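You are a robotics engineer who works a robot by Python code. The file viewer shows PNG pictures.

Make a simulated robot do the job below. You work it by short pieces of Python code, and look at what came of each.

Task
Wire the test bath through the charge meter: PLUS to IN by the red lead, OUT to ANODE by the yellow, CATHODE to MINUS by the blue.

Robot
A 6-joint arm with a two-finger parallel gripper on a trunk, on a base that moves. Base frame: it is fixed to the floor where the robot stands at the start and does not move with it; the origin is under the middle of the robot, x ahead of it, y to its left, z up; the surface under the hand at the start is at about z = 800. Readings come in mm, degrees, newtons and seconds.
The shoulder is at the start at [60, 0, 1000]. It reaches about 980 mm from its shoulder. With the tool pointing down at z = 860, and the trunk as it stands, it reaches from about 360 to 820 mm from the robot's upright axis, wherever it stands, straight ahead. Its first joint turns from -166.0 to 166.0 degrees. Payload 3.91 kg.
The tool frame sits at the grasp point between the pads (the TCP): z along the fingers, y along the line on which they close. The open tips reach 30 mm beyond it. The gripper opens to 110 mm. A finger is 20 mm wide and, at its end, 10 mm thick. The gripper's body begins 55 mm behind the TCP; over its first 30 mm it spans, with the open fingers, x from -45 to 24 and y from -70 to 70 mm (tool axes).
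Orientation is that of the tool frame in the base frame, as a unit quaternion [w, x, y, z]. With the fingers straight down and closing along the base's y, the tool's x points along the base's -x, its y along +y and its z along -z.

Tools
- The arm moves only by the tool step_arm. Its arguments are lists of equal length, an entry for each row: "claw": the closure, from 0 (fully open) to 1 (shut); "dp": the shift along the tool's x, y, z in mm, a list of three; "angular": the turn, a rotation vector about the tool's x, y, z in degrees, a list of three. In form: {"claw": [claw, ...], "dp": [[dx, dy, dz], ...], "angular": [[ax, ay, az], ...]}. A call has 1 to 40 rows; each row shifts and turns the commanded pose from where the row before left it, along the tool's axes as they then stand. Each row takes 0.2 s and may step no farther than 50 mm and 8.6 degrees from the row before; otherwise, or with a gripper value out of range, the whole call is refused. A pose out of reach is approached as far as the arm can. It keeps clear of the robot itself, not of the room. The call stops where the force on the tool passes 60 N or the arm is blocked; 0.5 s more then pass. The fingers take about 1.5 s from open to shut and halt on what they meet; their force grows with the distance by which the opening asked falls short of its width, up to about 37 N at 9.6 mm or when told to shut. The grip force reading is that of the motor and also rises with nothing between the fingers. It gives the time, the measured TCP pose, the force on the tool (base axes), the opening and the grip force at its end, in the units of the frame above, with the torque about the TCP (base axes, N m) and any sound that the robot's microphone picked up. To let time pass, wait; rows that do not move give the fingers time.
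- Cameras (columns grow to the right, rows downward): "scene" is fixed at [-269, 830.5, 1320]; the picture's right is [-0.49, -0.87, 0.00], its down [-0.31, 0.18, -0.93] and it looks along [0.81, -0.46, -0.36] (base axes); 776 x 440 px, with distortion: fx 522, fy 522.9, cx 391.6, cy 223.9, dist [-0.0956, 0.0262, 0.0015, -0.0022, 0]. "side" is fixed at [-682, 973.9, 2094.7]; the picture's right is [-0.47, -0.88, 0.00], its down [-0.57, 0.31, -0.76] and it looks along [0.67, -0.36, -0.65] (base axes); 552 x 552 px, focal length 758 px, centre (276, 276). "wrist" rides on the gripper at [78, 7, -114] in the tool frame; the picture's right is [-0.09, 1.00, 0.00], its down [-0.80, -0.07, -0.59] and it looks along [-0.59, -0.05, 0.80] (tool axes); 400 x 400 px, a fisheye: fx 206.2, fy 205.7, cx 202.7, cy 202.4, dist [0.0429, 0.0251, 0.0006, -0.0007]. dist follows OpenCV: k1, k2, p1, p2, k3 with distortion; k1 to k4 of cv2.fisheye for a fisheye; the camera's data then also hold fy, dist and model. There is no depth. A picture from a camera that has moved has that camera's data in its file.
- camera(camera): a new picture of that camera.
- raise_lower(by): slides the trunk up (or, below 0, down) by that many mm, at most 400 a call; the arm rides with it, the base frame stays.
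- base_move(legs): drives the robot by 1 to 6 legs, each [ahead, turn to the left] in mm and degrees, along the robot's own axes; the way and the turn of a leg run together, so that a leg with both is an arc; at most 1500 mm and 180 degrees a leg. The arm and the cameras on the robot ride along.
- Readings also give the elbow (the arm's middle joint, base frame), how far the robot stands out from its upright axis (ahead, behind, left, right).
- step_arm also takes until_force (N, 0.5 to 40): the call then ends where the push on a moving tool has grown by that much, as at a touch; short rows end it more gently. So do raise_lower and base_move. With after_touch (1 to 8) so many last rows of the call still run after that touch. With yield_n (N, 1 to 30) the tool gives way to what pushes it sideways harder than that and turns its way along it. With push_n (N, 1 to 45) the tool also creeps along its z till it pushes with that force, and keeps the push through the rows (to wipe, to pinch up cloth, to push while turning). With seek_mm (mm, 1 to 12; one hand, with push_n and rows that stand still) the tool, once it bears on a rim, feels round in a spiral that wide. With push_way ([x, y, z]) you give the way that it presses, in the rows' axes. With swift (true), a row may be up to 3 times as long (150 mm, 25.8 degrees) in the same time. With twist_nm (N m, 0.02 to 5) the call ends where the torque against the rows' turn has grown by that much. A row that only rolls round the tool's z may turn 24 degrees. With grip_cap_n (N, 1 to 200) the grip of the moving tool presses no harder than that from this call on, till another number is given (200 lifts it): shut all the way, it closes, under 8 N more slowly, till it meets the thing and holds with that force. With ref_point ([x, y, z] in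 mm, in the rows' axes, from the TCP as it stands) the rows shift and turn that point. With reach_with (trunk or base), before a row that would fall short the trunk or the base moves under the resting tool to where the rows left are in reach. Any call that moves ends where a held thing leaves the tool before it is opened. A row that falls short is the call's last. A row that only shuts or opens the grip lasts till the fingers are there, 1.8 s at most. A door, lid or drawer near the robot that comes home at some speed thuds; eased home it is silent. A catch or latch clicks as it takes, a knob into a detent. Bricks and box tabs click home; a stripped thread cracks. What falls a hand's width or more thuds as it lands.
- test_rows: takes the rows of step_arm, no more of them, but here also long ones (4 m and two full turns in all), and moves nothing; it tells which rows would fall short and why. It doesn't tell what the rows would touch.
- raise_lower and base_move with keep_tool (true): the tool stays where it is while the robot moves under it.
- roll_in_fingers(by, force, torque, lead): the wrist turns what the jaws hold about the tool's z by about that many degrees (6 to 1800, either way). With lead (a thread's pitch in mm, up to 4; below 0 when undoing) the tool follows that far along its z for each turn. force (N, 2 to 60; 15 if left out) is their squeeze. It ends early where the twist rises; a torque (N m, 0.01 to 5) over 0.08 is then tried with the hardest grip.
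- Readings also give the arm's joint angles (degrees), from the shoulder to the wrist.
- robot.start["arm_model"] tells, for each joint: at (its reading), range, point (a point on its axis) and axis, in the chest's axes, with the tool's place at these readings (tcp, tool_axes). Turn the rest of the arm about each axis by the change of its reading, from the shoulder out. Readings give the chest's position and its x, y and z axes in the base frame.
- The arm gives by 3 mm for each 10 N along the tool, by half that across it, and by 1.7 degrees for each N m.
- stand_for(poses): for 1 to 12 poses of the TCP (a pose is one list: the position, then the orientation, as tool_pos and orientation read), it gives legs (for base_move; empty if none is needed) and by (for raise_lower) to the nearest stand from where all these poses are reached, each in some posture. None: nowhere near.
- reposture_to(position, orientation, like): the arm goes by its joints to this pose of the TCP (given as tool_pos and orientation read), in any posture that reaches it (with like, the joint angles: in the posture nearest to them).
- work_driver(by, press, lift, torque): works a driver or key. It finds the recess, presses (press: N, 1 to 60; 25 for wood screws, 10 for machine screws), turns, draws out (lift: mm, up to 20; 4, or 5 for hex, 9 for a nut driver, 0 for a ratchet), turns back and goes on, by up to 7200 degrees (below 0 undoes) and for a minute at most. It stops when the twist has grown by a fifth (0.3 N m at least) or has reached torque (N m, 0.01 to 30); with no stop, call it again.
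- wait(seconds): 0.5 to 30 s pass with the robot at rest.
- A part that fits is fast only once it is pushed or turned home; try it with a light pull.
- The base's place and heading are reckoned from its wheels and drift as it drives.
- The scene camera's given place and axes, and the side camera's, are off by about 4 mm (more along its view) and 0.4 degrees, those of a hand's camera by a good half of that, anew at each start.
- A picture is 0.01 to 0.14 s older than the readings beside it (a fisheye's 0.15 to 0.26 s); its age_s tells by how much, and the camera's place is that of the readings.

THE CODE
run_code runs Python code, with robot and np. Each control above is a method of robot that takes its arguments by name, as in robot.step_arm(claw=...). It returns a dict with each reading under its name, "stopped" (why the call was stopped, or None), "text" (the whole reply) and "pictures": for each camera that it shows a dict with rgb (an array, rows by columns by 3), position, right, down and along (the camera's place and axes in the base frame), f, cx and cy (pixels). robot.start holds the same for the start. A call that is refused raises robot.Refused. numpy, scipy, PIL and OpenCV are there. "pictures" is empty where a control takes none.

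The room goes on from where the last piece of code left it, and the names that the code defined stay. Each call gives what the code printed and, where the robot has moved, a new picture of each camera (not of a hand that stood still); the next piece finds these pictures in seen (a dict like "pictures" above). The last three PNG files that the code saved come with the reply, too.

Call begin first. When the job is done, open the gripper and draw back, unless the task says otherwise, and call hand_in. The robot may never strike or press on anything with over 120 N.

Request:
begin()

```text
The code runs in /workdir/runs/start0.
time_s: 0.0
tool_pos: [442.1, 139.3, 1240.2]
orientation: [0.0, -0.001, 1.0, 0.001]
wrist_force: [0.1, 0.1, -0.1]
wrist_torque: [0.02, 0.0, 0.03]
width: 109.9
finger_force: 0.0
joint angles: [-20.0, 0.1, 0.0, 88.7, 0.0, 91.1, 20.0]
elbow: [98.3, 12.0, 1398.6]
trunk travel left (down, up): [-425.0, 185.0]
robot x, y, heading: [1.0, 1.3, -0.1]
stands out: [493.0, 260.0, 263.0, 263.0]
chest position: [-0.4, -0.0, 999.7]
chest axes: [[1.0, 0.0, -0.0001], [0.0, 1.0, 0.0], [0.0001, 0.0, 1.0]]
at 0 s; pictures: scene, wrist, side
```

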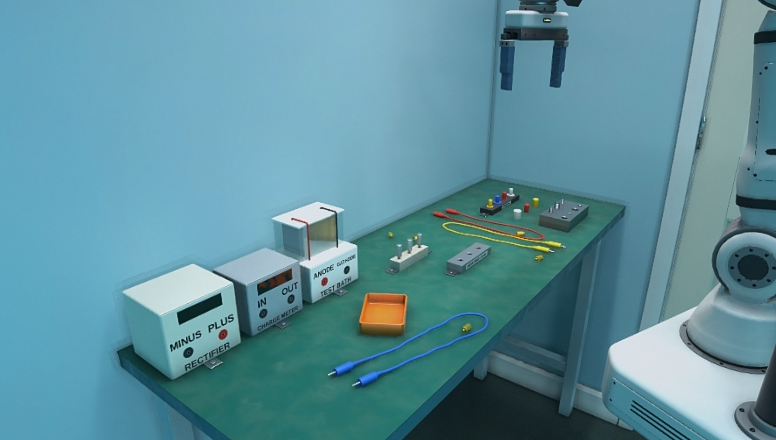

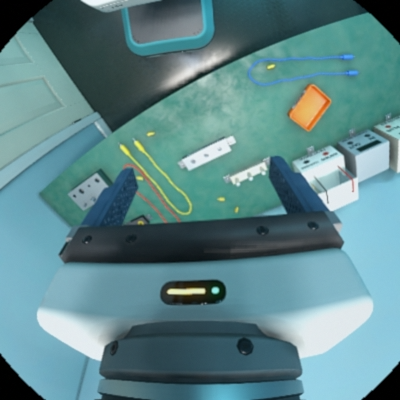

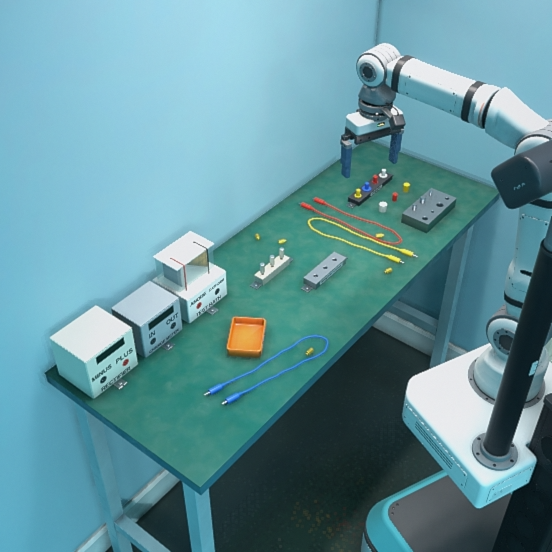

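```python
import pprint
s=robot.start
for k,v in s.items():
    if k!='pictures': print(k, v)
for k,p in s['pictures'].items():
    print(k,{a:(b if a!='rgb' else b.shape) for a,b in p.items()})
from PIL import Image
import cv2
def save(name,img,box=None,sc=3):
    if box: img=img[box[1]:box[3],box[0]:box[2]]
    im=cv2.resize(img,None,fx=sc,fy=sc,interpolation=cv2.INTER_CUBIC)
    Image.fromarray(im).save(name)
save('a.png',s['pictures']['scene']['rgb'],(100,180,420,420),4)
save('b.png',s['pictures']['scene']['rgb'],(370,160,650,300),4)
save('c.png',s['pictures']['side']['rgb'],(30,140,510,500),3)
```

```text
stopped None
text time_s: 0.0
tool_pos: [442.1, 139.3, 1240.2]
orientation: [0.0, -0.001, 1.0, 0.001]
wrist_force: [0.1, 0.1, -0.1]
wrist_torque: [0.02, 0.0, 0.03]
width: 109.9
finger_force: 0.0
joint angles: [-20.0, 0.1, 0.0, 88.7, 0.0, 91.1, 20.0]
elbow: [98.3, 12.0, 1398.6]
trunk travel left (down, up): [-425.0, 185.0]
robot x, y, heading: [1.0, 1.3, -0.1]
stands out: [493.0, 260.0, 263.0, 263.0]
chest position: [-0.4, -0.0, 999.7]
chest axes: [[1.0, 0.0, -0.0001], [0.0, 1.0, 0.0], [0.0001, 0.0, 1.0]]
time_s 0.0
tool_pos [442.1, 139.3, 1240.2]
orientation [0.0, -0.001, 1.0, 0.001]
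wrist_force [0.1, 0.1, -0.1]
wrist_torque [0.02, 0.0, 0.03]
width 109.9
finger_force 0.0
joint angles [-20.0, 0.1, 0.0, 88.7, 0.0, 91.1, 20.0]
elbow [98.3, 12.0, 1398.6]
trunk travel left (down, up) [-425.0, 185.0]
robot x, y, heading [1.0, 1.3, -0.1]
stands out [493.0, 260.0, 263.0, 263.0]
chest position [-0.4, -0.0, 999.7]
chest axes [[1.0, 0.0, -0.0001], [0.0, 1.0, 0.0], [0.0001, 0.0, 1.0]]
arm_model {'at': [-20.04, 0.12, 0.0, 88.73, -0.01, 91.15, 20.05], 'range': [[-164.0, 164.0], [-84.0, 118.0], [0.0, 0.0], [2.0, 147.0], [-164.0, 164.0], [-115.0, 115.0], [-172.0, 172.0]], 'point': [[59.9, 0.0, -159.8], [59.9, 0.0, 0.2], [60.2, 0.0, 120.2], [96.2, 13.2, 400.1], [206.7, 53.5, 440.3], [443.0, 139.7, 445.3], [443.0, 139.7, 375.3]], 'axis': [[0.0001, 0.0, -1.0], [-0.3427, 0.9394, 0.0], [0.0, 0.0, 0.0], [-0.3427, 0.9394, 0.0], [0.9392, 0.3427, 0.0201], [-0.3427, 0.9394, -0.0001], [0.0001, 0.0, -1.0]], 'slides': [False, False, False, False, False, False, False], 'tcp': [443.0, 139.7, 240.3], 'tool_axes': [[-1.0, 0.0, -0.0001], [0.0, 1.0, 0.0], [0.0001, 0.0, -1.0]]}
scene {'position': array([-269. ,  830.5, 1320. ]), 'right': array([-0.4886, -0.8725,  0.    ]), 'down': array([-0.3148,  0.1763, -0.9326]), 'along': array([ 0.8137, -0.4557, -0.3608]), 'f': 522.0, 'cx': 391.6, 'cy': 223.9, 'fy': 522.9, 'dist': array([-0.0956,  0.0262,  0.0015, -0.0022,  0.    ]), 'model': 'radial', 'age_s': 0.034, 'rgb': (440, 776, 3)}
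wrist {'position': array([ 366.8,  147.1, 1353.3]), 'right': array([9.000e-02, 9.959e-01, 2.000e-04]), 'down': array([ 0.8014, -0.0724,  0.5938]), 'along': array([ 0.5914, -0.0533, -0.8046]), 'f': 206.2, 'cx': 202.7, 'cy': 202.4, 'fy': 205.7, 'dist': array([ 0.0429,  0.0251,  0.0006, -0.0007]), 'model': 'fisheye', 'age_s': 0.174, 'rgb': (400, 400, 3)}
side {'position': array([-682. ,  973.9, 2094.7]), 'right': array([-0.4718, -0.8817,  0.    ]), 'down': array([-0.5707,  0.3054, -0.7622]), 'along': array([ 0.6721, -0.3596, -0.6473]), 'f': 758.3, 'cx': 276.0, 'cy': 276.0, 'age_s': 0.037, 'rgb': (552, 552, 3)}
at 0 s; pictures: a.png, b.png, c.png
```

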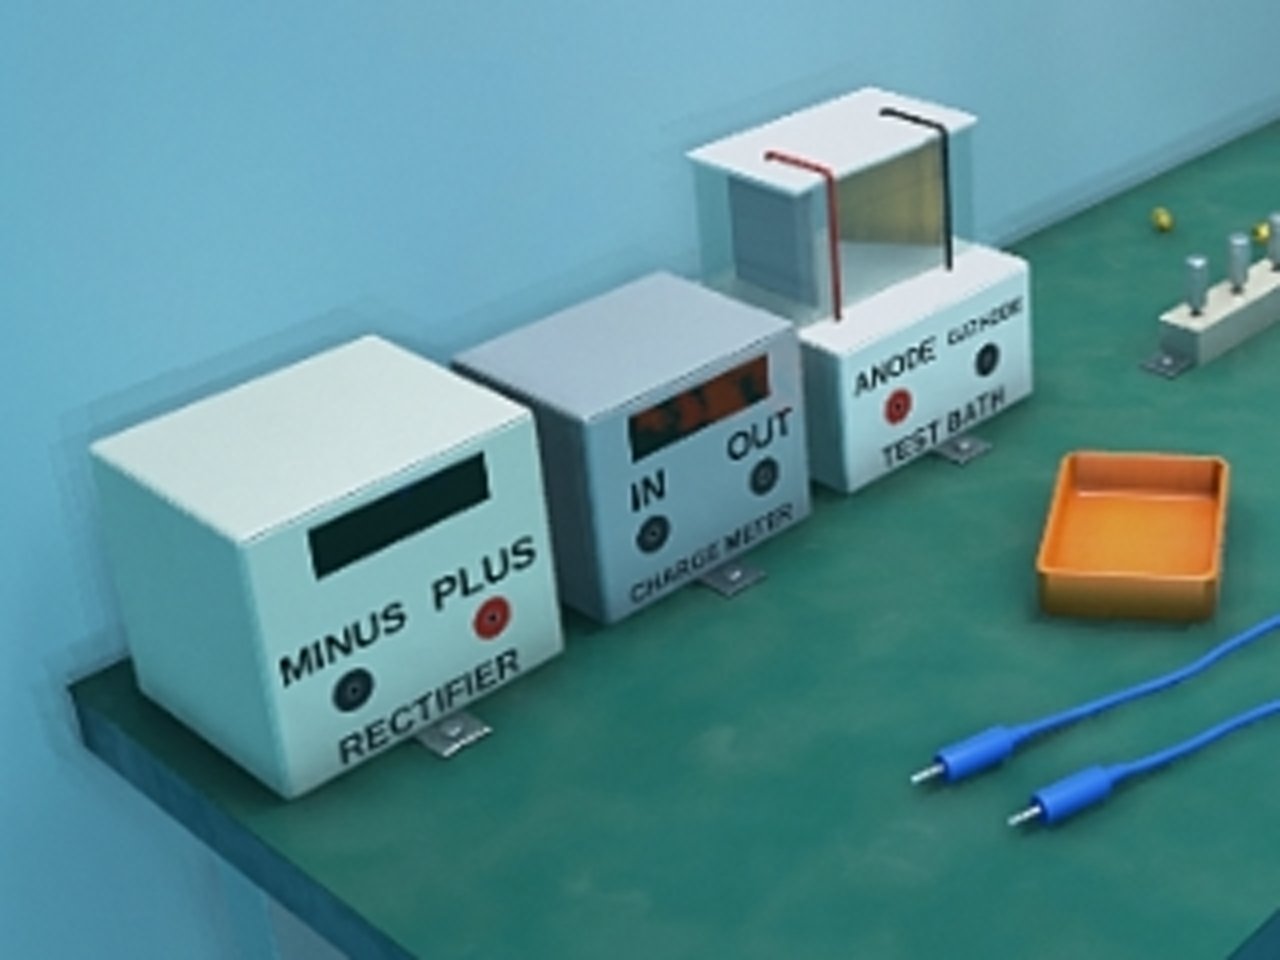

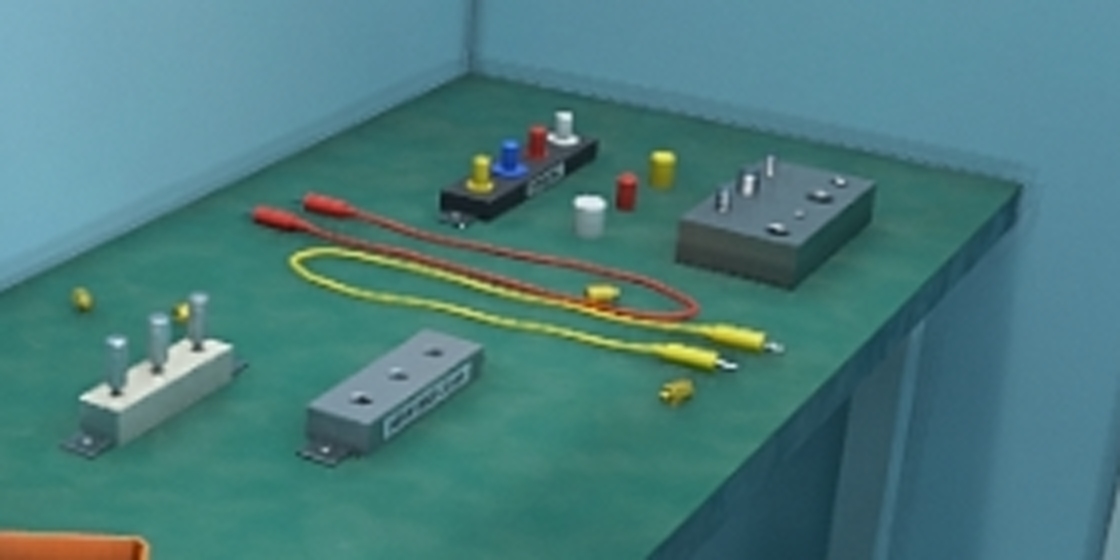

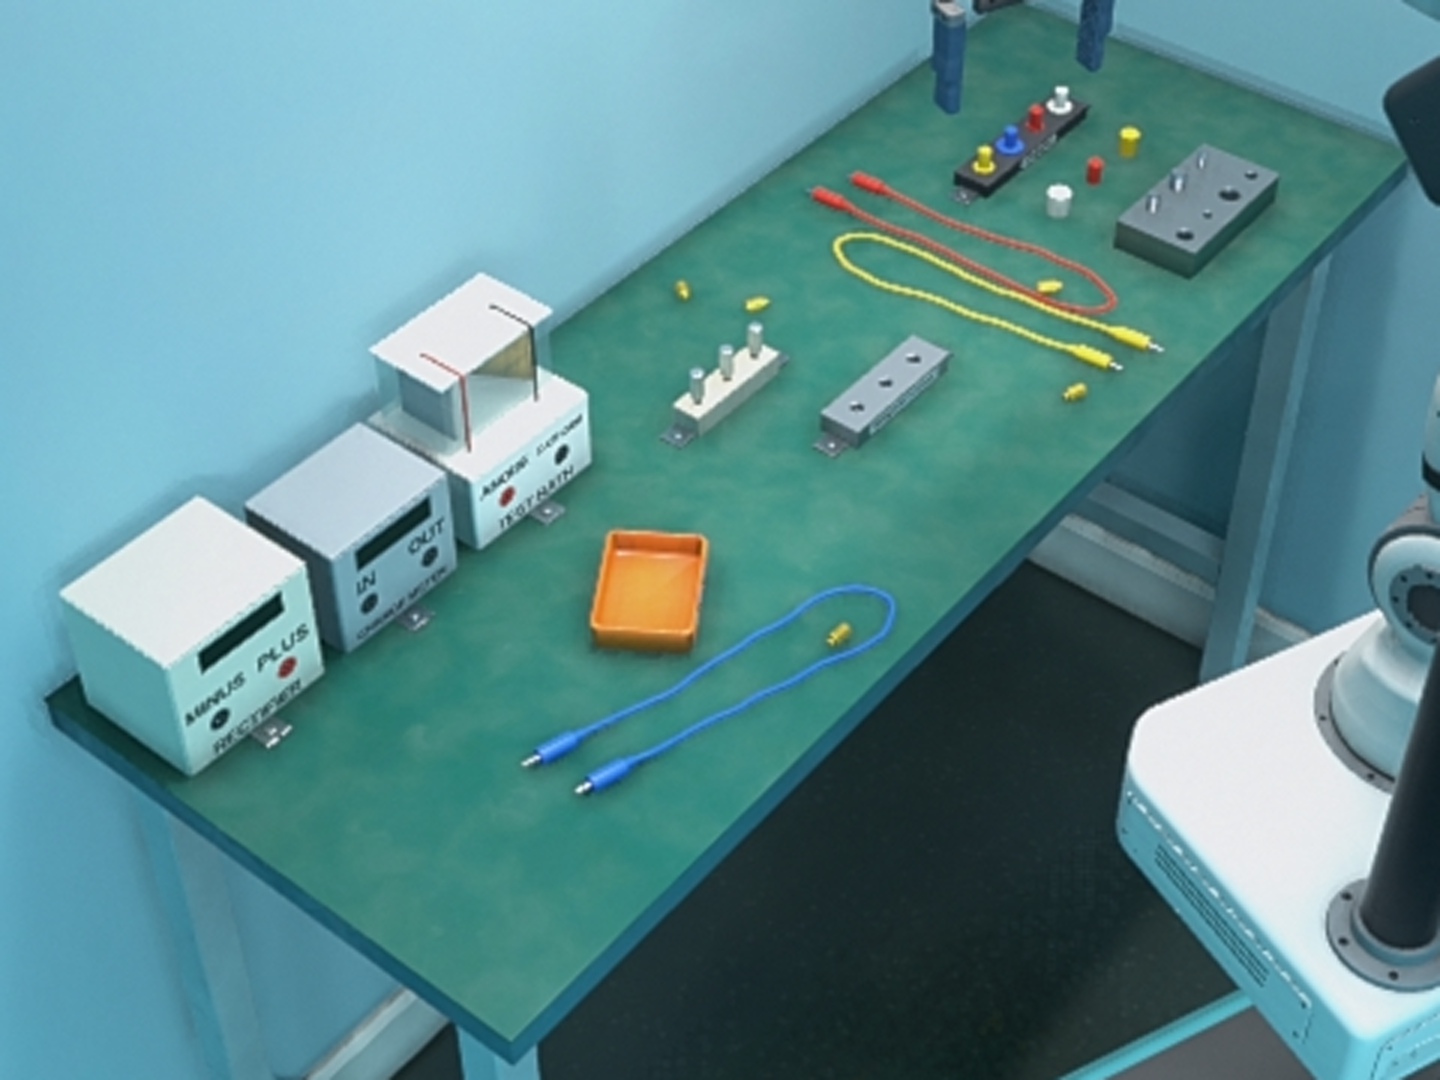

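```python
from scipy.spatial.transform import Rotation as Rot
np.set_printoptions(precision=2,suppress=True,linewidth=160)
def Kof(p): return np.array([[p['f'],0,p['cx']],[0,p.get('fy',p['f']),p['cy']],[0,0,1.]])
def Rc(p): 
    M=np.array([p['right'],p['down'],p['along']],float)
    u,_,vt=np.linalg.svd(M); return u@vt
def ray(p,uv):
    uv=np.array(uv,float).reshape(-1,1,2)
    if p.get('model')=='fisheye': n=cv2.fisheye.undistortPoints(uv,Kof(p),np.array(p['dist'],float))
    elif 'dist' in p: n=cv2.undistortPoints(uv,Kof(p),np.array(p['dist'],float))
    else: n=cv2.undistortPoints(uv,Kof(p),None)
    n=n.reshape(-1,2); d=np.c_[n,np.ones(len(n))]@Rc(p)
    d/=np.linalg.norm(d,axis=1)[:,None]
    return d[0] if len(d)==1 else d
def proj(p,P):
    P=np.array(P,float).reshape(-1,3); c=(P-p['position'])@Rc(p).T
    if p.get('model')=='fisheye':
        r=np.hypot(c[:,0],c[:,1]); th=np.arctan2(r,c[:,2]); k=p['dist']
        td=th*(1+k[0]*th**2+k[1]*th**4+k[2]*th**6+k[3]*th**8)
        uv=np.c_[p['f']*td*c[:,0]/np.maximum(r,1e-9)+p['cx'],p['fy']*td*c[:,1]/np.maximum(r,1e-9)+p['cy']]
    else:
        uv=cv2.projectPoints(c,np.zeros(3),np.zeros(3),Kof(p),np.array(p['dist'],float) if 'dist' in p else None)[0].reshape(-1,2)
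    return uv[0] if len(uv)==1 else uv
def onz(p,uv,z=800):
    d=ray(p,uv); return p['position']+d*(z-p['position'][2])/d[2]
def tri(obs):
    A=np.zeros((3,3));b=np.zeros(3)
    for p,uv in obs:
        d=ray(p,uv);M=np.eye(3)-np.outer(d,d);A+=M;b+=M@p['position']
    X=np.linalg.solve(A,b)
    return X,[proj(p,X)-np.array(uv) for p,uv in obs]
S0=s['pictures']; sc,sd=S0['scene'],S0['side']
def A(x,y): return (100+(x+.5)/4-.5,180+(y+.5)/4-.5)
def B(x,y): return (370+(x+.5)/4-.5,160+(y+.5)/4-.5)
def C(x,y): return (30+(x+.5)/3-.5,140+(y+.5)/3-.5)
pts={'MINUS':(A(353,690),C(220,718)),'PLUS':(A(491,618),C(287,666)),'IN':(A(652,534),C(369,602)),'OUT':(A(763,476),C(430,556)),'ANODE':(A(897,406),C(507,495)),'CATH':(A(987,358),C(561,453)),
'b1tip':(A(912,779),C(523,765)),'b2tip':(A(1010,824),C(576,792)),'b1back':(A(1015,738),C(580,737)),'b2back':(A(1113,777),C(632,765)),
'y1tip':(B(737,367),C(1122,368)),'y2tip':(B(782,349),C(1162,349)),'y1back':(B(660,350),C(1072,350)),'y2back':(B(710,332),C(1113,331)),
'r1front':(B(254,213),C(812,192)),'r2front':(B(304,202),C(852,178)),'r1back':(B(302,224),C(845,206)),'r2back':(B(352,212),C(886,190)),
'rectTopFL':(A(243,543),C(165,668)),'rectTopFR':(A(533,405),C(305,560)),'rectBotFL':(A(288,798),C(190,774)),'rectBotFR':(A(563,650),C(325,673)),'rectTopBL':(A(91,445),C(61,594)),
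'tableBL':(A(68,685),C(45,697))}
for k,(a,b) in pts.items():
    X,e=tri([(sc,a),(sd,b)]); print(k,X,np.array(e).ravel(), onz(sc,a,805), onz(sd,b,805))
for nm,uv in {'tFL':C(512,1042),'tFR':C(1405,152),'tBR':C(1030,3),'tBL':C(45,697),'tray1':C(607,533),'tray2':C(708,535),'tray3':C(695,640),'tray4':C(592,633),'blueloop':C(892,605),'yloop':C(836,245),'rloop':C(1113,300)}.items(): print(nm,onz(sd,uv))
```

```text
MINUS [504.55 776.02 826.03] [-0.14  0.07  0.09 -0.06] [537.59 773.45 805.  ] [524.16 772.98 805.  ]
PLUS [531.   714.25 826.29] [-0.2   0.08  0.15 -0.07] [565.57 708.86 805.  ] [551.32 710.26 805.  ]
IN [565.07 634.09 826.92] [-0.53  0.12  0.4  -0.11] [602.11 624.34 805.  ] [586.74 629.19 805.  ]
OUT [588.05 573.   829.35] [-0.57  0.08  0.45 -0.08] [630.33 559.12 805.  ] [612.76 566.35 805.  ]
ANODE [625.22 489.3  829.01] [-0.73  0.02  0.6  -0.03] [668.29 471.22 805.  ] [650.63 481.48 805.  ]
CATH [648.01 429.12 832.13] [-0.98 -0.04  0.83  0.02] [697.77 404.96 805.  ] [677.66 419.26 805.  ]
b1tip [378.45 586.64 798.49] [-1.08  0.04  0.77 -0.04] [369.65 588.16 805.  ] [373.82 590.14 805.  ]
b2tip [340.15 561.56 793.52] [-0.99 -0.06  0.7   0.04] [326.   566.17 805.  ] [331.96 566.49 805.  ]
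b1back [384.47 537.79 797.26] [-0.7  -0.04  0.51  0.03] [374.15 541.18 805.  ] [378.73 541.36 805.  ]
b2back [338.53 516.52 800.48] [-0.76 -0.13  0.55  0.09] [332.36 518.35 805.  ] [335.78 519.07 805.  ]
y1tip [539.39 -70.38 807.4 ] [-1.24 -0.66  1.05  0.68] [538.78 -74.35 805.  ] [545.35 -71.51 805.  ]
y2tip [ 547.92 -119.83  804.91] [-0.88 -0.48  0.75  0.5 ] [ 544.56 -119.37  805.  ] [ 550.55 -119.25  805.  ]
y1back [580.18 -44.98 808.6 ] [-1.38 -0.68  1.19  0.7 ] [581.35 -51.21 805.  ] [587.74 -46.7  805.  ]
y2back [586.05 -93.8  808.12] [-1.27 -0.64  1.11  0.67] [586.61 -99.25 805.  ] [592.99 -95.45 805.  ]
r1front [908.82  37.4  807.43] [-1.17 -0.28  1.13  0.3 ] [910.79  31.98 805.  ] [914.73  37.84 805.  ]
r2front [912.92  -9.99 806.27] [-0.96 -0.25  0.94  0.27] [912.65 -13.29 805.  ] [917.05  -9.2  805.  ]
r1back [871.69  21.32 808.2 ] [-1.24 -0.33  1.19  0.35] [874.85  14.7  805.  ] [878.74  21.13 805.  ]
r2back [879.93 -29.51 805.55] [-0.96 -0.28  0.93  0.3 ] [877.88 -31.49 805.  ] [883.23 -28.31 805.  ]
rectTopFL [488.73 807.66 911.57] [-0.8   0.39  0.52 -0.32] [687.25 800.15 805.  ] [593.76 794.05 805.  ]
rectTopFR [541.08 683.96 916.06] [-0.54  0.15  0.4  -0.14] [763.93 642.47 805.  ] [656.33 657.66 805.  ]
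rectBotFL [493.95 808.27 791.33] [ 0.02 -0.02 -0.02  0.01] [474.2  808.88 805.  ] [481.63 809.96 805.  ]
rectBotFR [538.91 684.57 796.06] [-0.2   0.07  0.15 -0.06] [525.16 686.69 805.  ] [530.49 686.94 805.  ]
rectTopBL [590.27 853.89 917.26] [-0.3   0.16  0.2  -0.14] [830.23 859.79 805.  ] [711.34 842.99 805.  ]
tableBL [619.28 883.45 793.08] [ 0.27 -0.18 -0.18  0.15] [598.83 882.69 805.  ] [607.64 883.8  805.  ]
tFL [162.18 692.71 800.  ]
tFR [ 698.61 -530.85  800.  ]
tBR [1125.04 -360.4   800.  ]
tBL [612.64 883.45 800.  ]
tray1 [574.17 425.45 800.  ]
tray2 [532.67 352.99 800.  ]
tray3 [431.46 417.31 800.  ]
tray4 [476.51 485.37 800.  ]
blueloop [391.53 260.98 800.  ]
yloop [832.92  57.6  800.  ]
rloop [ 636.19 -126.67  800.  ]
at 0 s; pictures: none, as the robot has not moved
```

```python
TH=np.radians(23.0)
U=np.array([np.cos(TH),np.sin(TH),0]);V=np.array([-np.sin(TH),np.cos(TH),0]);Z=np.array([0,0,1.])
def W(u,v,z): return u*U+v*V+z*Z
def T(P): P=np.array(P,float); return np.stack([P@U,P@V,P@Z],-1)
for nm,(a,b) in {'platFL':((612,347),(411,381)),'platFLlow':((603,402),(402,416))}.items(): print(nm,tri([(sc,a),(sd,b)]))
for uv in [(411,381),(480,485),(535,465),(490,345)]: print(onz(sd,uv,840))
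for uv in [(367,520),(385,495),(440,472)]: print(onz(sd,uv,250),onz(sd,uv,200))
def Rtool(yaw,tilt):
    # yaw: direction (deg, from table inward) in which the plug's pin points; tilt: fingers lean that way
    a=TH+np.radians(yaw); f=np.array([np.cos(a),np.sin(a),0]); l=np.array([-np.sin(a),np.cos(a),0]); t=np.radians(tilt)
    z=f*np.sin(t)-Z*np.cos(t); x=np.cross(l,z)
    return np.c_[x,l,z]
def q_of(R): q=Rot.from_matrix(R).as_quat(); return [float(q[3]),float(q[0]),float(q[1]),float(q[2])]
def R_of(q): return Rot.from_quat([q[1],q[2],q[3],q[0]]).as_matrix()
poses=[(W(735,517,850),Rtool(0,30)),(W(735,142,850),Rtool(0,30)),(W(820,-321,825),Rtool(0,30)),(W(500,-270,825),Rtool(180,30)),(W(560,360,825),Rtool(75,30))]
r=robot.stand_for(poses=[[float(x) for x in p]+q_of(R) for p,R in poses]); print(r['text'])
```

```text
platFL (array([162.41, 185.28, 842.94]), [array([-0.87, -0.76]), array([0.54, 0.61])])
platFLlow (array([141.23, 213.01, 761.09]), [array([-1.26, -1.35]), array([0.75, 1.02])])
[166.4  183.44 840.  ]
[-114.42  223.71  840.  ]
[-129.51   97.8   840.  ]
[170.62 -42.67 840.  ]
[210.45 215.1  250.  ] [234.64 194.53 200.  ]
[252.5 127.2 250. ] [277.83 104.25 200.  ]
[241.15 -55.95 250.  ] [266.17 -83.86 200.  ]
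legs: [[0.0, 45.0], [212.1, 0.0], [0.0, -45.0]]
by: 100.0
at 0 s; pictures: scene, wrist, side
```

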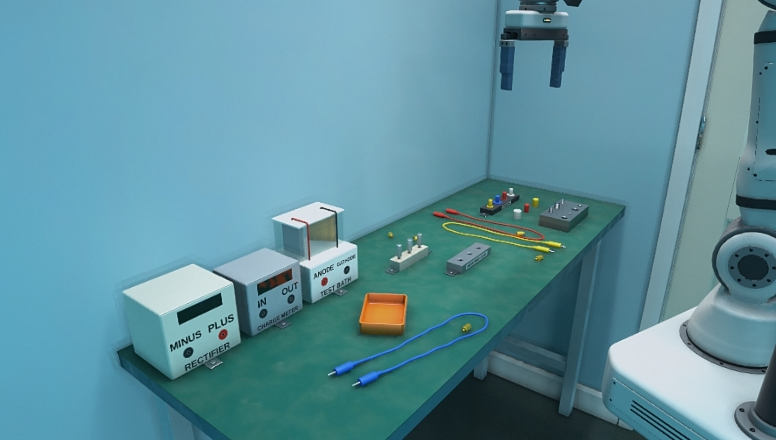

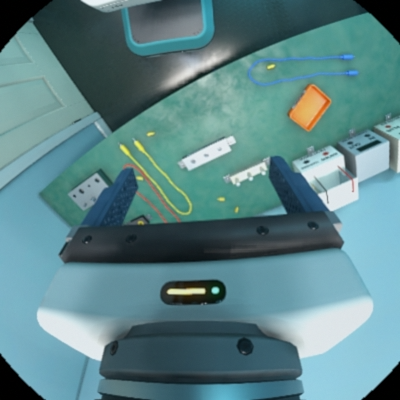

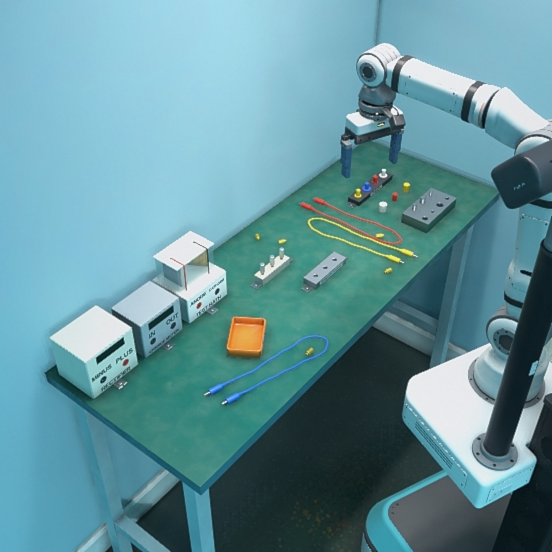

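```python
from scipy.optimize import least_squares
am=s['arm_model']
JI=[0,1,3,4,5,6]
def fk(q,chest,CA,full=False):
    R=np.eye(3);t=np.zeros(3);pts=[]
    for i in range(7):
        ax=np.array(am['axis'][i]);p=np.array(am['point'][i])
        pts.append(chest+CA@(R@p+t))
        if np.linalg.norm(ax)<.5: continue
        Ri=Rot.from_rotvec(ax/np.linalg.norm(ax)*np.radians(q[i]-am['at'][i])).as_matrix()
        t=t+R@(p-Ri@p);R=R@Ri
    P=chest+CA@(R@np.array(am['tcp'])+t);RR=CA@R@np.array(am['tool_axes']).T
    return (P,RR,pts) if full else (P,RR)
lo=np.array([am['range'][i][0] for i in JI]);hi=np.array([am['range'][i][1] for i in JI])
def ik(P,R,chest,CA,q0):
    def ex(x): q=np.zeros(7);q[JI]=x;return q
    def f(x):
        p,r=fk(ex(x),chest,CA); return np.r_[p-P,Rot.from_matrix(r@R.T).as_rotvec()*200]
    o=least_squares(f,np.clip(np.array(q0,float)[JI],lo+.1,hi-.1),bounds=(lo,hi))
    return ex(o.x),np.linalg.norm(o.fun)
for (bu,bv,bz) in [(115,110,1000),(115,160,1000),(115,110,1100)]:
    ch=W(bu,bv,bz);CA=np.c_[U,V,Z]
    print(bu,bv,bz)
    for P,R in poses+[(W(735,300,850),Rtool(0,30)),(W(735,142,850),Rtool(0,45)),(W(820,-368,825),Rtool(0,30)),(W(820,-368,1400),Rtool(0,30)),(W(536,-365,825),Rtool(0,0)),(W(789,-272,825),Rtool(0,0)),(W(460,90,825),Rtool(0,0))]:
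        best=min([ik(P,R,ch,CA,[0,30,0,80,0,60,j7]) for j7 in (0,120,-120)],key=lambda a:round(a[1]))
        print(T(P),best[0],round(best[1],1))
```

```text
115 110 1000
[735. 517. 850.] [-41.66  46.12   0.    86.48 -40.84  30.55  74.28] 0.0
[735. 142. 850.] [ -4.01  30.57   0.   118.47 -63.11   2.26  66.57] 0.0
[ 820. -321.  825.] [ 38.46  59.08   0.    64.08  31.31  36.73 -60.51] 0.0
[ 500. -270.  825.] [ 41.62  44.02   0.    95.95 -21.51  65.   151.89] 0.0
[560. 360. 825.] [ -22.83   28.18    0.    131.     86.92   23.3  -134.76] 0.0
[735. 300. 850.] [-22.56  33.94   0.   111.54 -60.1   12.79  79.26] 0.0
[735. 142. 850.] [ -4.41  31.29   0.   126.23   8.14 -22.63  -4.39] 0.0
[ 820. -368.  825.] [ 41.38  64.42   0.    52.91  28.94  43.04 -59.35] 0.0
[ 820. -368. 1400.] [ 41.51  45.7    0.    11.23  20.36  77.43 -34.25] 106.3
[ 536. -365.  825.] [ 52.75  44.08   0.    90.19  -0.02  45.73 -52.73] 0.0
[ 789. -272.  825.] [ 31.88  62.39   0.    52.61  -0.01  65.01 -31.87] 0.0
[460.  90. 825.] [  4.    16.25   0.   147.    -0.02  17.5   -3.97] 3.6
115 160 1000
[735. 517. 850.] [-37.97  42.49   0.    93.95 -44.68  25.95  75.7 ] 0.0
[735. 142. 850.] [  2.25  30.5    0.   118.6   50.83   1.45 -52.77] 0.0
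[ 820. -321.  825.] [ 41.55  64.82   0.    52.07  28.79  43.5  -59.24] 0.0
[ 500. -270.  825.] [ 45.15  47.71   0.    88.07 -22.49  67.99 147.79] 0.0
[560. 360. 825.] [ -15.73   26.98    0.    133.82   84.2    25.59 -139.11] 0.0
[735. 300. 850.] [-17.02  32.37   0.   114.78 -65.01   9.3   79.57] 0.0
[735. 142. 850.] [  2.48  31.22   0.   126.38  -4.54 -22.64   2.44] 0.0
[ 820. -368.  825.] [ 44.22  73.01   0.    34.99  26.05  52.52 -56.68] 0.0
[ 820. -368. 1400.] [ 44.27  47.16   0.    11.23  21.6   73.18 -37.01] 125.2
[ 536. -365.  825.] [ 55.47  48.95   0.    80.21  -0.02  50.84 -55.46] 0.0
[ 789. -272.  825.] [ 35.12  69.09   0.    38.79  -0.01  72.13 -35.11] 0.0
[460.  90. 825.] [ 13.78  16.5    0.   146.59  -0.03  16.92 -13.75] 0.0
115 110 1100
[735. 517. 850.] [-41.66  55.87   0.    85.58 -53.33  24.49  88.33] 0.0
[735. 142. 850.] [ -4.    43.39   0.   117.55  10.51 -11.06  -6.85] 0.0
[ 820. -321.  825.] [ 38.46  68.41   0.    61.75  37.2   30.94 -67.59] 0.0
[ 500. -270.  825.] [ 41.62  54.8    0.    94.11 -23.42  56.74 155.8 ] 0.0
[560. 360. 825.] [ -22.83   43.5     0.    128.92  115.66   25.98 -166.24] 0.0
[735. 300. 850.] [ -22.56   45.84    0.    110.67 -112.18   11.96  132.41] 0.0
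[735. 142. 850.] [ -4.41  45.76   0.   123.92   5.49 -34.71  -1.39] 0.0
[ 820. -368.  825.] [ 41.38  73.65   0.    50.08  32.83  37.54 -64.43] 0.0
[ 820. -368. 1400.] [ 41.44  51.02   0.    11.23  19.82  80.81 -35.97] 64.9
[ 536. -365.  825.] [ 52.75  54.02   0.    89.4   -0.02  36.58 -52.73] 0.0
[ 789. -272.  825.] [ 31.88  70.86   0.    51.42  -0.01  57.72 -31.87] 0.0
[460.  90. 825.] [  4.    36.04   0.   146.72   0.13  -2.76  -4.12] 0.0
at 0 s; pictures: none, as the robot has not moved
```

```python
for (bu,bv,bz) in [(100,0,850),(100,0,900),(100,50,850),(100,0,780)]:
    ch=W(bu,bv,bz);CA=np.c_[U,V,Z]
    print(bu,bv,bz)
    for P,R in poses+[(W(735,300,850),Rtool(0,30)),(W(600,300,830),Rtool(0,30)),(W(650,142,900),Rtool(0,30)),(W(820,-368,825),Rtool(0,30)),(W(536,-365,825),Rtool(0,0)),(W(789,-272,825),Rtool(0,0)),(W(460,90,825),Rtool(0,0))]:
        best=min([ik(P,R,ch,CA,[0,30,0,80,0,60,j7]) for j7 in (0,120,-120)],key=lambda a:round(a[1]))
        print(T(P),best[0],round(best[1],1))
```

```text
100 0 850
[735. 517. 850.] [-47.57  50.28   0.    53.14 -25.79  58.05  57.81] 0.0
[735. 142. 850.] [-16.73  19.86   0.   105.98 -18.86  26.47  31.6 ] 0.0
[ 820. -321.  825.] [ 29.93  41.32   0.    73.84  22.57  40.5  -44.03] 0.0
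[ 500. -270.  825.] [ 31.38  24.75   0.   102.71 -15.38  79.17 155.13] 0.0
[560. 360. 825.] [-34.94  17.25   0.   114.55  39.48  30.4  -71.45] 0.0
[735. 300. 850.] [-32.41  28.26   0.    92.55 -26.94  36.29  51.09] 0.0
[600. 300. 830.] [-41.63  16.34   0.   114.97 -39.45  31.53  72.64] 0.0
[650. 142. 900.] [-20.13   6.11   0.   116.29 -19.75  30.64  34.78] 0.0
[ 820. -368.  825.] [ 33.42  45.23   0.    66.59  22.98  44.82 -46.49] 0.0
[ 536. -365.  825.] [ 44.13  23.52   0.    99.83  -0.02  56.65 -44.12] 0.0
[ 789. -272.  825.] [ 23.38  47.19   0.    58.6   -0.01  74.22 -23.36] 0.0
[460.  90. 825.] [-16.7   -3.3    0.   135.72  -0.01  47.58  16.71] 0.0
100 0 900
[735. 517. 850.] [-47.57  52.18   0.    57.35 -27.69  52.6   61.14] 0.0
[735. 142. 850.] [-16.73  23.82   0.   108.92 -24.84  20.06  38.1 ] 0.0
[ 820. -321.  825.] [ 29.93  44.32   0.    76.56  25.57  35.28 -47.83] 0.0
[ 500. -270.  825.] [ 31.38  28.84   0.   105.16 -15.82  72.88 156.94] 0.0
[560. 360. 825.] [-34.94  21.95   0.   117.07  49.06  25.21 -82.26] 0.0
[735. 300. 850.] [-32.41  31.65   0.    95.5  -31.62  30.75  56.7 ] 0.0
[600. 300. 830.] [-41.63  21.     0.   117.6  -48.65  26.27  83.13] 0.0
[650. 142. 900.] [-20.13   9.9    0.   120.35 -25.7   23.4   41.45] 0.0
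[ 820. -368.  825.] [ 33.42  47.98   0.    69.51  25.55  39.65 -49.95] 0.0
[ 536. -365.  825.] [ 44.13  27.18   0.   102.8   -0.02  50.03 -44.12] 0.0
[ 789. -272.  825.] [ 23.38  49.3    0.    62.51  -0.01  68.19 -23.36] 0.0
[460.  90. 825.] [-16.7    2.55   0.   139.4   -0.01  38.05  16.72] 0.0
100 50 850
[735. 517. 850.] [-44.66  43.51   0.    65.81 -26.68  51.53  57.93] 0.0
[735. 142. 850.] [-11.02  18.38   0.   108.23 -13.38  24.44  21.8 ] 0.0
[ 820. -321.  825.] [ 33.64  45.51   0.    66.07  22.99  45.12 -46.61] 0.0
[ 500. -270.  825.] [ 35.86  28.16   0.    97.05 -17.3   80.32 150.96] 0.0
[560. 360. 825.] [-29.46  14.09   0.   119.25  42.48  31.9  -79.29] 0.0
[735. 300. 850.] [-27.88  25.02   0.    97.86 -25.64  32.73  46.61] 0.0
[600. 300. 830.] [-36.53  12.56   0.   120.47 -39.68  27.8   68.96] 0.0
[650. 142. 900.] [-13.36   4.2    0.   118.62 -13.99  28.58  23.97] 0.0
[ 820. -368.  825.] [ 36.85  50.41   0.    56.81  22.92  50.32 -48.09] 0.0
[ 536. -365.  825.] [ 47.81  28.15   0.    92.32  -0.02  59.54 -47.79] 0.0
[ 789. -272.  825.] [ 27.1   51.59   0.    50.28  -0.01  78.14 -27.09] 0.0
[460.  90. 825.] [ -7.6   -4.78   0.   137.25  -0.01  47.54   7.62] 0.0
100 0 780
[735. 517. 850.] [-47.57  49.56   0.    43.71 -23.59  67.29  53.03] 0.0
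[735. 142. 850.] [-16.73  15.63   0.   100.27 -14.19  36.    26.16] 0.0
[ 820. -321.  825.] [ 29.92  38.34   0.    68.01  19.37  48.73 -39.55] 0.0
[ 500. -270.  825.] [ 31.38  20.24   0.    97.68 -15.11  88.38 152.61] 0.0
[560. 360. 825.] [-34.94  12.05   0.   109.42  30.84  38.88 -60.98] 0.0
[735. 300. 850.] [-32.41  24.72   0.    86.73 -22.36  44.8   45.09] 0.0
[600. 300. 830.] [-41.63  11.21   0.   109.71 -31.09  40.05  62.37] 0.0
[650. 142. 900.] [-20.13   2.44   0.   109.1  -15.21  41.02  29.21] 0.0
[ 820. -368.  825.] [ 33.42  42.7    0.    60.22  20.13  53.1  -42.15] 0.0
[ 536. -365.  825.] [ 44.13  19.66   0.    94.05  -0.01  66.3  -44.12] 0.0
[ 789. -272.  825.] [ 23.38  45.89   0.    50.16  -0.01  83.95 -23.37] 0.0
[460.  90. 825.] [-16.7   -9.18   0.   128.98  -0.01  60.21  16.71] 0.0
at 0 s; pictures: none, as the robot has not moved
```

```python
cur=dict(s)
def brief(r):
    return f"t={r['time_s']} T={T(r['tool_pos'])} F={T(r['wrist_force'])} w={r['width']} g={r['finger_force']} j={r['joint angles']} chest={T(r['chest position'])} stop={r['stopped']}"
def upd(r,pr=True):
    global cur
    cur=r
    if pr: print(brief(r))
    return r
r=upd(robot.base_move(legs=[[0,49.6],[112,0],[0,-26.6]])); print(r['text'])
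```

```text
t=5.6 T=[ 544.59  195.78 1239.6 ] F=[ 0.46 -0.2  -0.4 ] w=109.9 g=0.0 j=[-20.0, 0.1, 0.0, 88.8, 0.0, 91.2, 20.0] chest=[ 102.15   52.02 1000.5 ] stop=None
time_s: 5.6
tool_pos: [424.8, 393.0, 1239.6]
orientation: [-0.001, -0.202, 0.979, 0.0]
wrist_force: [0.5, 0.0, -0.4]
wrist_torque: [0.02, 0.0, 0.01]
width: 109.9
finger_force: 0.0
joint angles: [-20.0, 0.1, 0.0, 88.8, 0.0, 91.2, 20.0]
elbow: [155.0, 141.4, 1398.6]
trunk travel left (down, up): [-425.0, 185.0]
robot x, y, heading: [73.7, 86.9, 23.4]
stands out: [493.0, 260.0, 263.0, 263.0]
chest position: [73.7, 87.8, 1000.5]
chest axes: [[0.9179, 0.3967, -0.0003], [-0.3967, 0.9179, -0.0001], [0.0002, 0.0002, 1.0]]
at 6 s; pictures: scene, wrist, side
```

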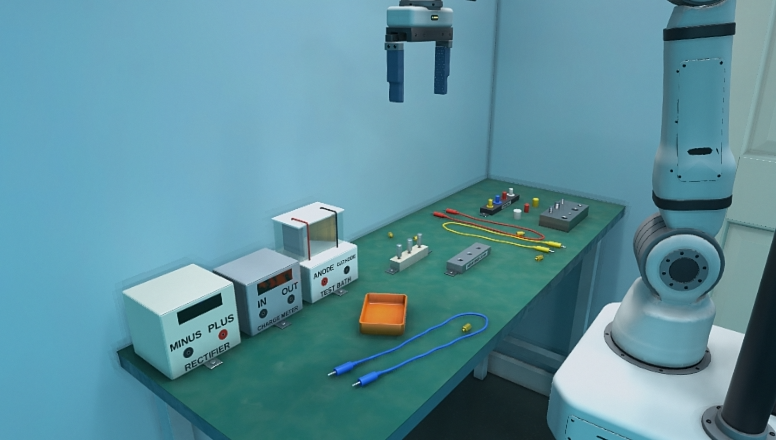

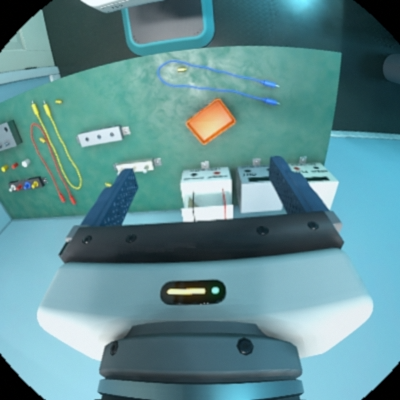

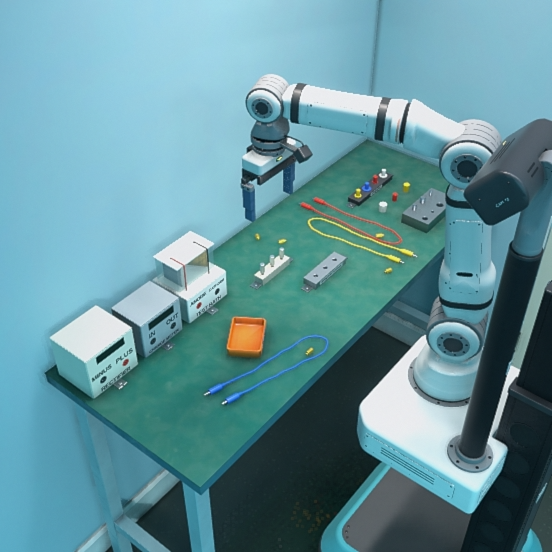

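```python
claw=0.0
def pose(): return np.array(cur['tool_pos'],float),R_of(cur['orientation'])
def rows_to(wps,step=30,astep=6,start=None):
    P,R=start or pose(); dp=[];an=[]
    for P2,R2 in wps:
        if R2 is None: R2=R
        P2=np.array(P2,float)
        rv=Rot.from_matrix(R.T@R2).as_rotvec()
        n=int(max(1,np.ceil(np.linalg.norm(P2-P)/step),np.ceil(np.degrees(np.linalg.norm(rv))/astep)))
        for i in range(n):
            Ri=R@Rot.from_rotvec(rv*i/n).as_matrix()
            dp.append([float(x) for x in Ri.T@((P2-P)/n)]);an.append([float(x) for x in np.degrees(rv/n)])
        P,R=P2,R2
    return dp,an
def go(wps,step=30,astep=6,c=None,pr=True,hold=0,**kw):
    global claw
    if c is not None: claw=float(c)
    dp,an=rows_to(wps,step,astep)
    dp+=[[0,0,0]]*hold;an+=[[0,0,0]]*hold
    for i in range(0,len(dp),40):
        r=upd(robot.step_arm(claw=[claw]*len(dp[i:i+40]),dp=dp[i:i+40],angular=an[i:i+40],**kw),pr)
        if r['stopped']: break
    return r
def mv(P,R=None,**kw): return go([(P,R)],**kw)
def cam(n='wrist'): return robot.camera(camera=n)['pictures'][n]
def test(wps,step=45,astep=8):
    dp,an=rows_to(wps,step,astep); r=robot.test_rows(claw=[claw]*len(dp),dp=dp,angular=an); print(r['text'])
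upd(robot.raise_lower(by=-130))
test([(W(640,330,960),Rtool(0,30))])
mv(W(640,330,960),Rtool(0,30))
p=cam(); save('a.png',p['rgb'],None,3); print(cur['text'])
```

```text
t=7.8 T=[ 544.94  195.84 1110.3 ] F=[-0.78  0.22  1.  ] w=109.9 g=0.0 j=[-20.0, 0.1, 0.0, 88.9, 0.0, 91.1, 20.0] chest=[102.18  53.64 871.7 ] stop=None
every row is in reach
t=9.8 T=[639.43 329.88 959.7 ] F=[-1.22  0.19  0.4 ] w=109.9 g=0.1 j=[-36.1, 10.9, 0.0, 103.6, -25.7, 43.3, 52.0] chest=[102.05  53.59 871.7 ] stop=None
time_s: 9.8
tool_pos: [459.7, 553.5, 959.7]
orientation: [0.255, -0.192, 0.946, 0.053]
wrist_force: [-1.2, -0.3, 0.4]
wrist_torque: [0.01, -0.04, -0.01]
width: 109.9
finger_force: 0.1
joint angles: [-36.1, 10.9, 0.0, 103.6, -25.7, 43.3, 52.0]
elbow: [184.7, 206.0, 1255.4]
joints allow a turn about the tool's z of: [120.0, -220.0]
trunk travel left (down, up): [-295.0, 315.0]
robot x, y, heading: [73.7, 86.9, 23.4]
stands out: [563.0, 260.0, 344.0, 263.0]
chest position: [73.0, 89.2, 871.7]
chest axes: [[0.918, 0.3966, 0.0001], [-0.3966, 0.918, 0.0], [-0.0001, -0.0001, 1.0]]
at 10 s; pictures: scene, wrist, side, a.png
```

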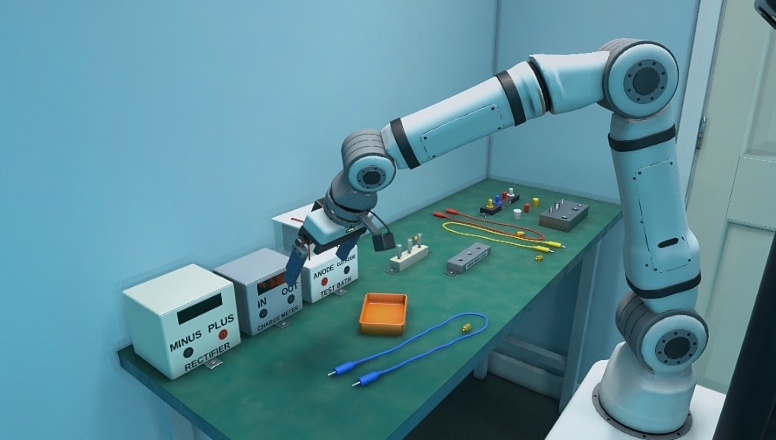

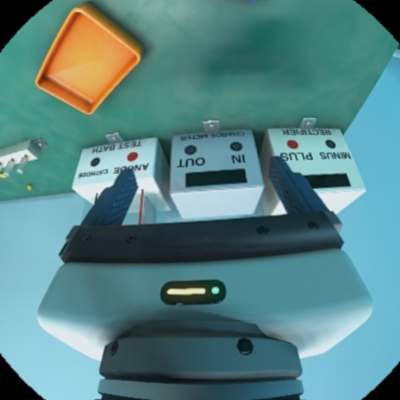

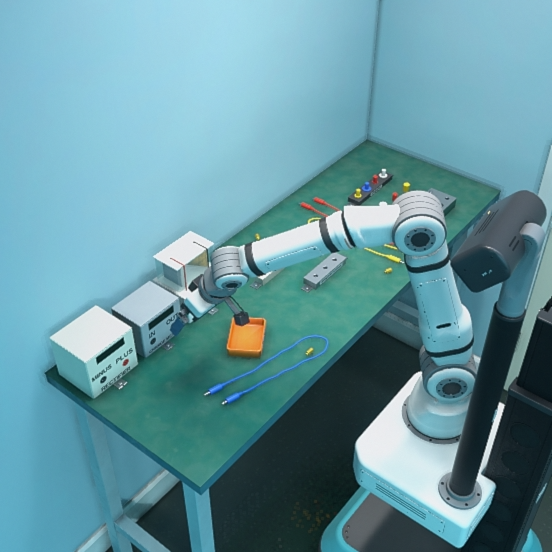

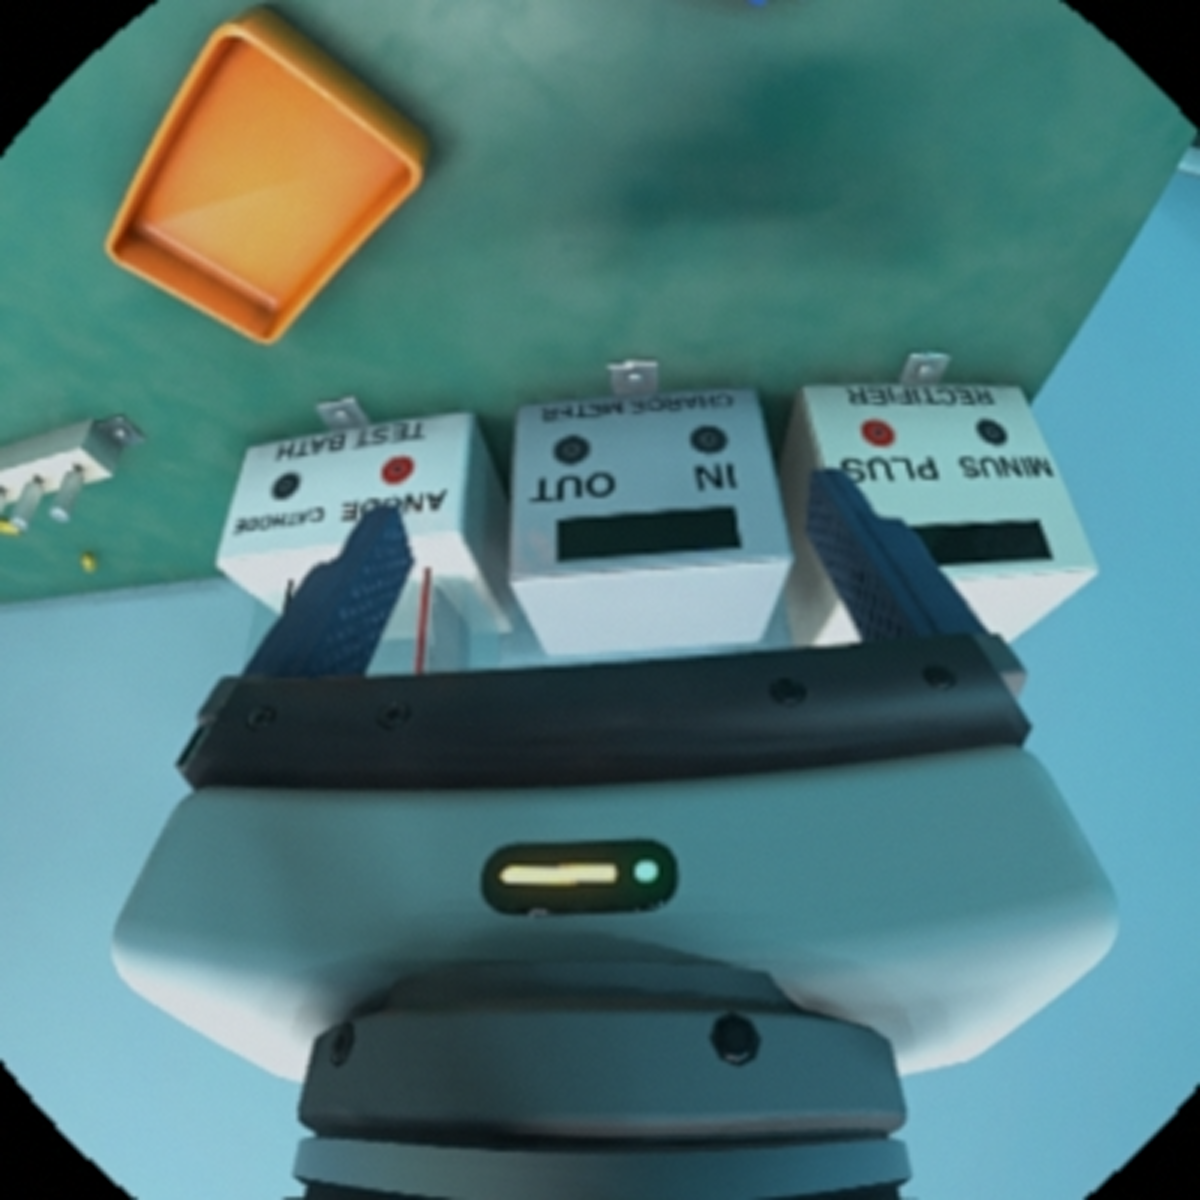

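```python
views=[]
def snap(n='wrist',w=0.5):
    if w: upd(robot.wait(seconds=w),False)
    p=dict(cam(n)); p['P'],p['R']=pose(); return p
views.append(snap())
R30=Rtool(0,30)
for (u,v,z) in [(700,517,875),(700,450,875),(700,363,875),(700,298,875),(700,206,885),(700,142,885)]:
    mv(W(u,v,z),R30); views.append(snap())
def sheet(ims,name,cols=3,sc=1.0):
    ims=[cv2.resize(i,None,fx=sc,fy=sc,interpolation=cv2.INTER_CUBIC) for i in ims]
    while len(ims)%cols: ims.append(np.zeros_like(ims[0]))
    Image.fromarray(np.vstack([np.hstack(ims[i:i+cols]) for i in range(0,len(ims),cols)])).save(name)
sheet([v['rgb'][60:240] for v in views[1:]],'a.png',2,2)
```

```text
t=12.4 T=[702.34 518.27 875.1 ] F=[ 0.23 -0.75  0.3 ] w=109.9 g=0.1 j=[-46.4, 39.0, 0.0, 73.5, -28.7, 49.7, 62.3] chest=[102.01  53.49 871.7 ] stop=None
t=14.0 T=[698.62 447.83 874.9 ] F=[ 0.26 -0.66  0.3 ] w=109.9 g=0.0 j=[-42.0, 31.5, 0.0, 86.5, -29.7, 42.8, 61.0] chest=[102.22  53.73 871.6 ] stop=None
t=15.6 T=[697.91 365.02 877.5 ] F=[-0.97 -0.24 -0.1 ] w=109.9 g=0.1 j=[-35.2, 24.5, 0.0, 98.0, -29.6, 36.0, 56.5] chest=[102.22  53.73 871.6 ] stop=None
t=17.2 T=[700.5  296.14 873.  ] F=[ 0.85 -0.04 -0.6 ] w=109.9 g=0.0 j=[-28.7, 20.4, 0.0, 104.8, -28.1, 31.0, 50.4] chest=[102.35  53.78 871.6 ] stop=None
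t=18.9 T=[700.29 207.36 884.7 ] F=[-0.2  0.3  0. ] w=109.9 g=0.0 j=[-19.0, 14.8, 0.0, 111.1, -21.4, 27.1, 36.3] chest=[102.31  53.69 871.6 ] stop=None
t=20.4 T=[700.11 141.17 885.  ] F=[-0.33 -0.51 -0.5 ] w=109.9 g=0.0 j=[-11.0, 12.6, 0.0, 114.2, -13.8, 24.3, 22.5] chest=[102.14  53.55 871.6 ] stop=None
at 21 s; pictures: scene, wrist, side, a.png
```

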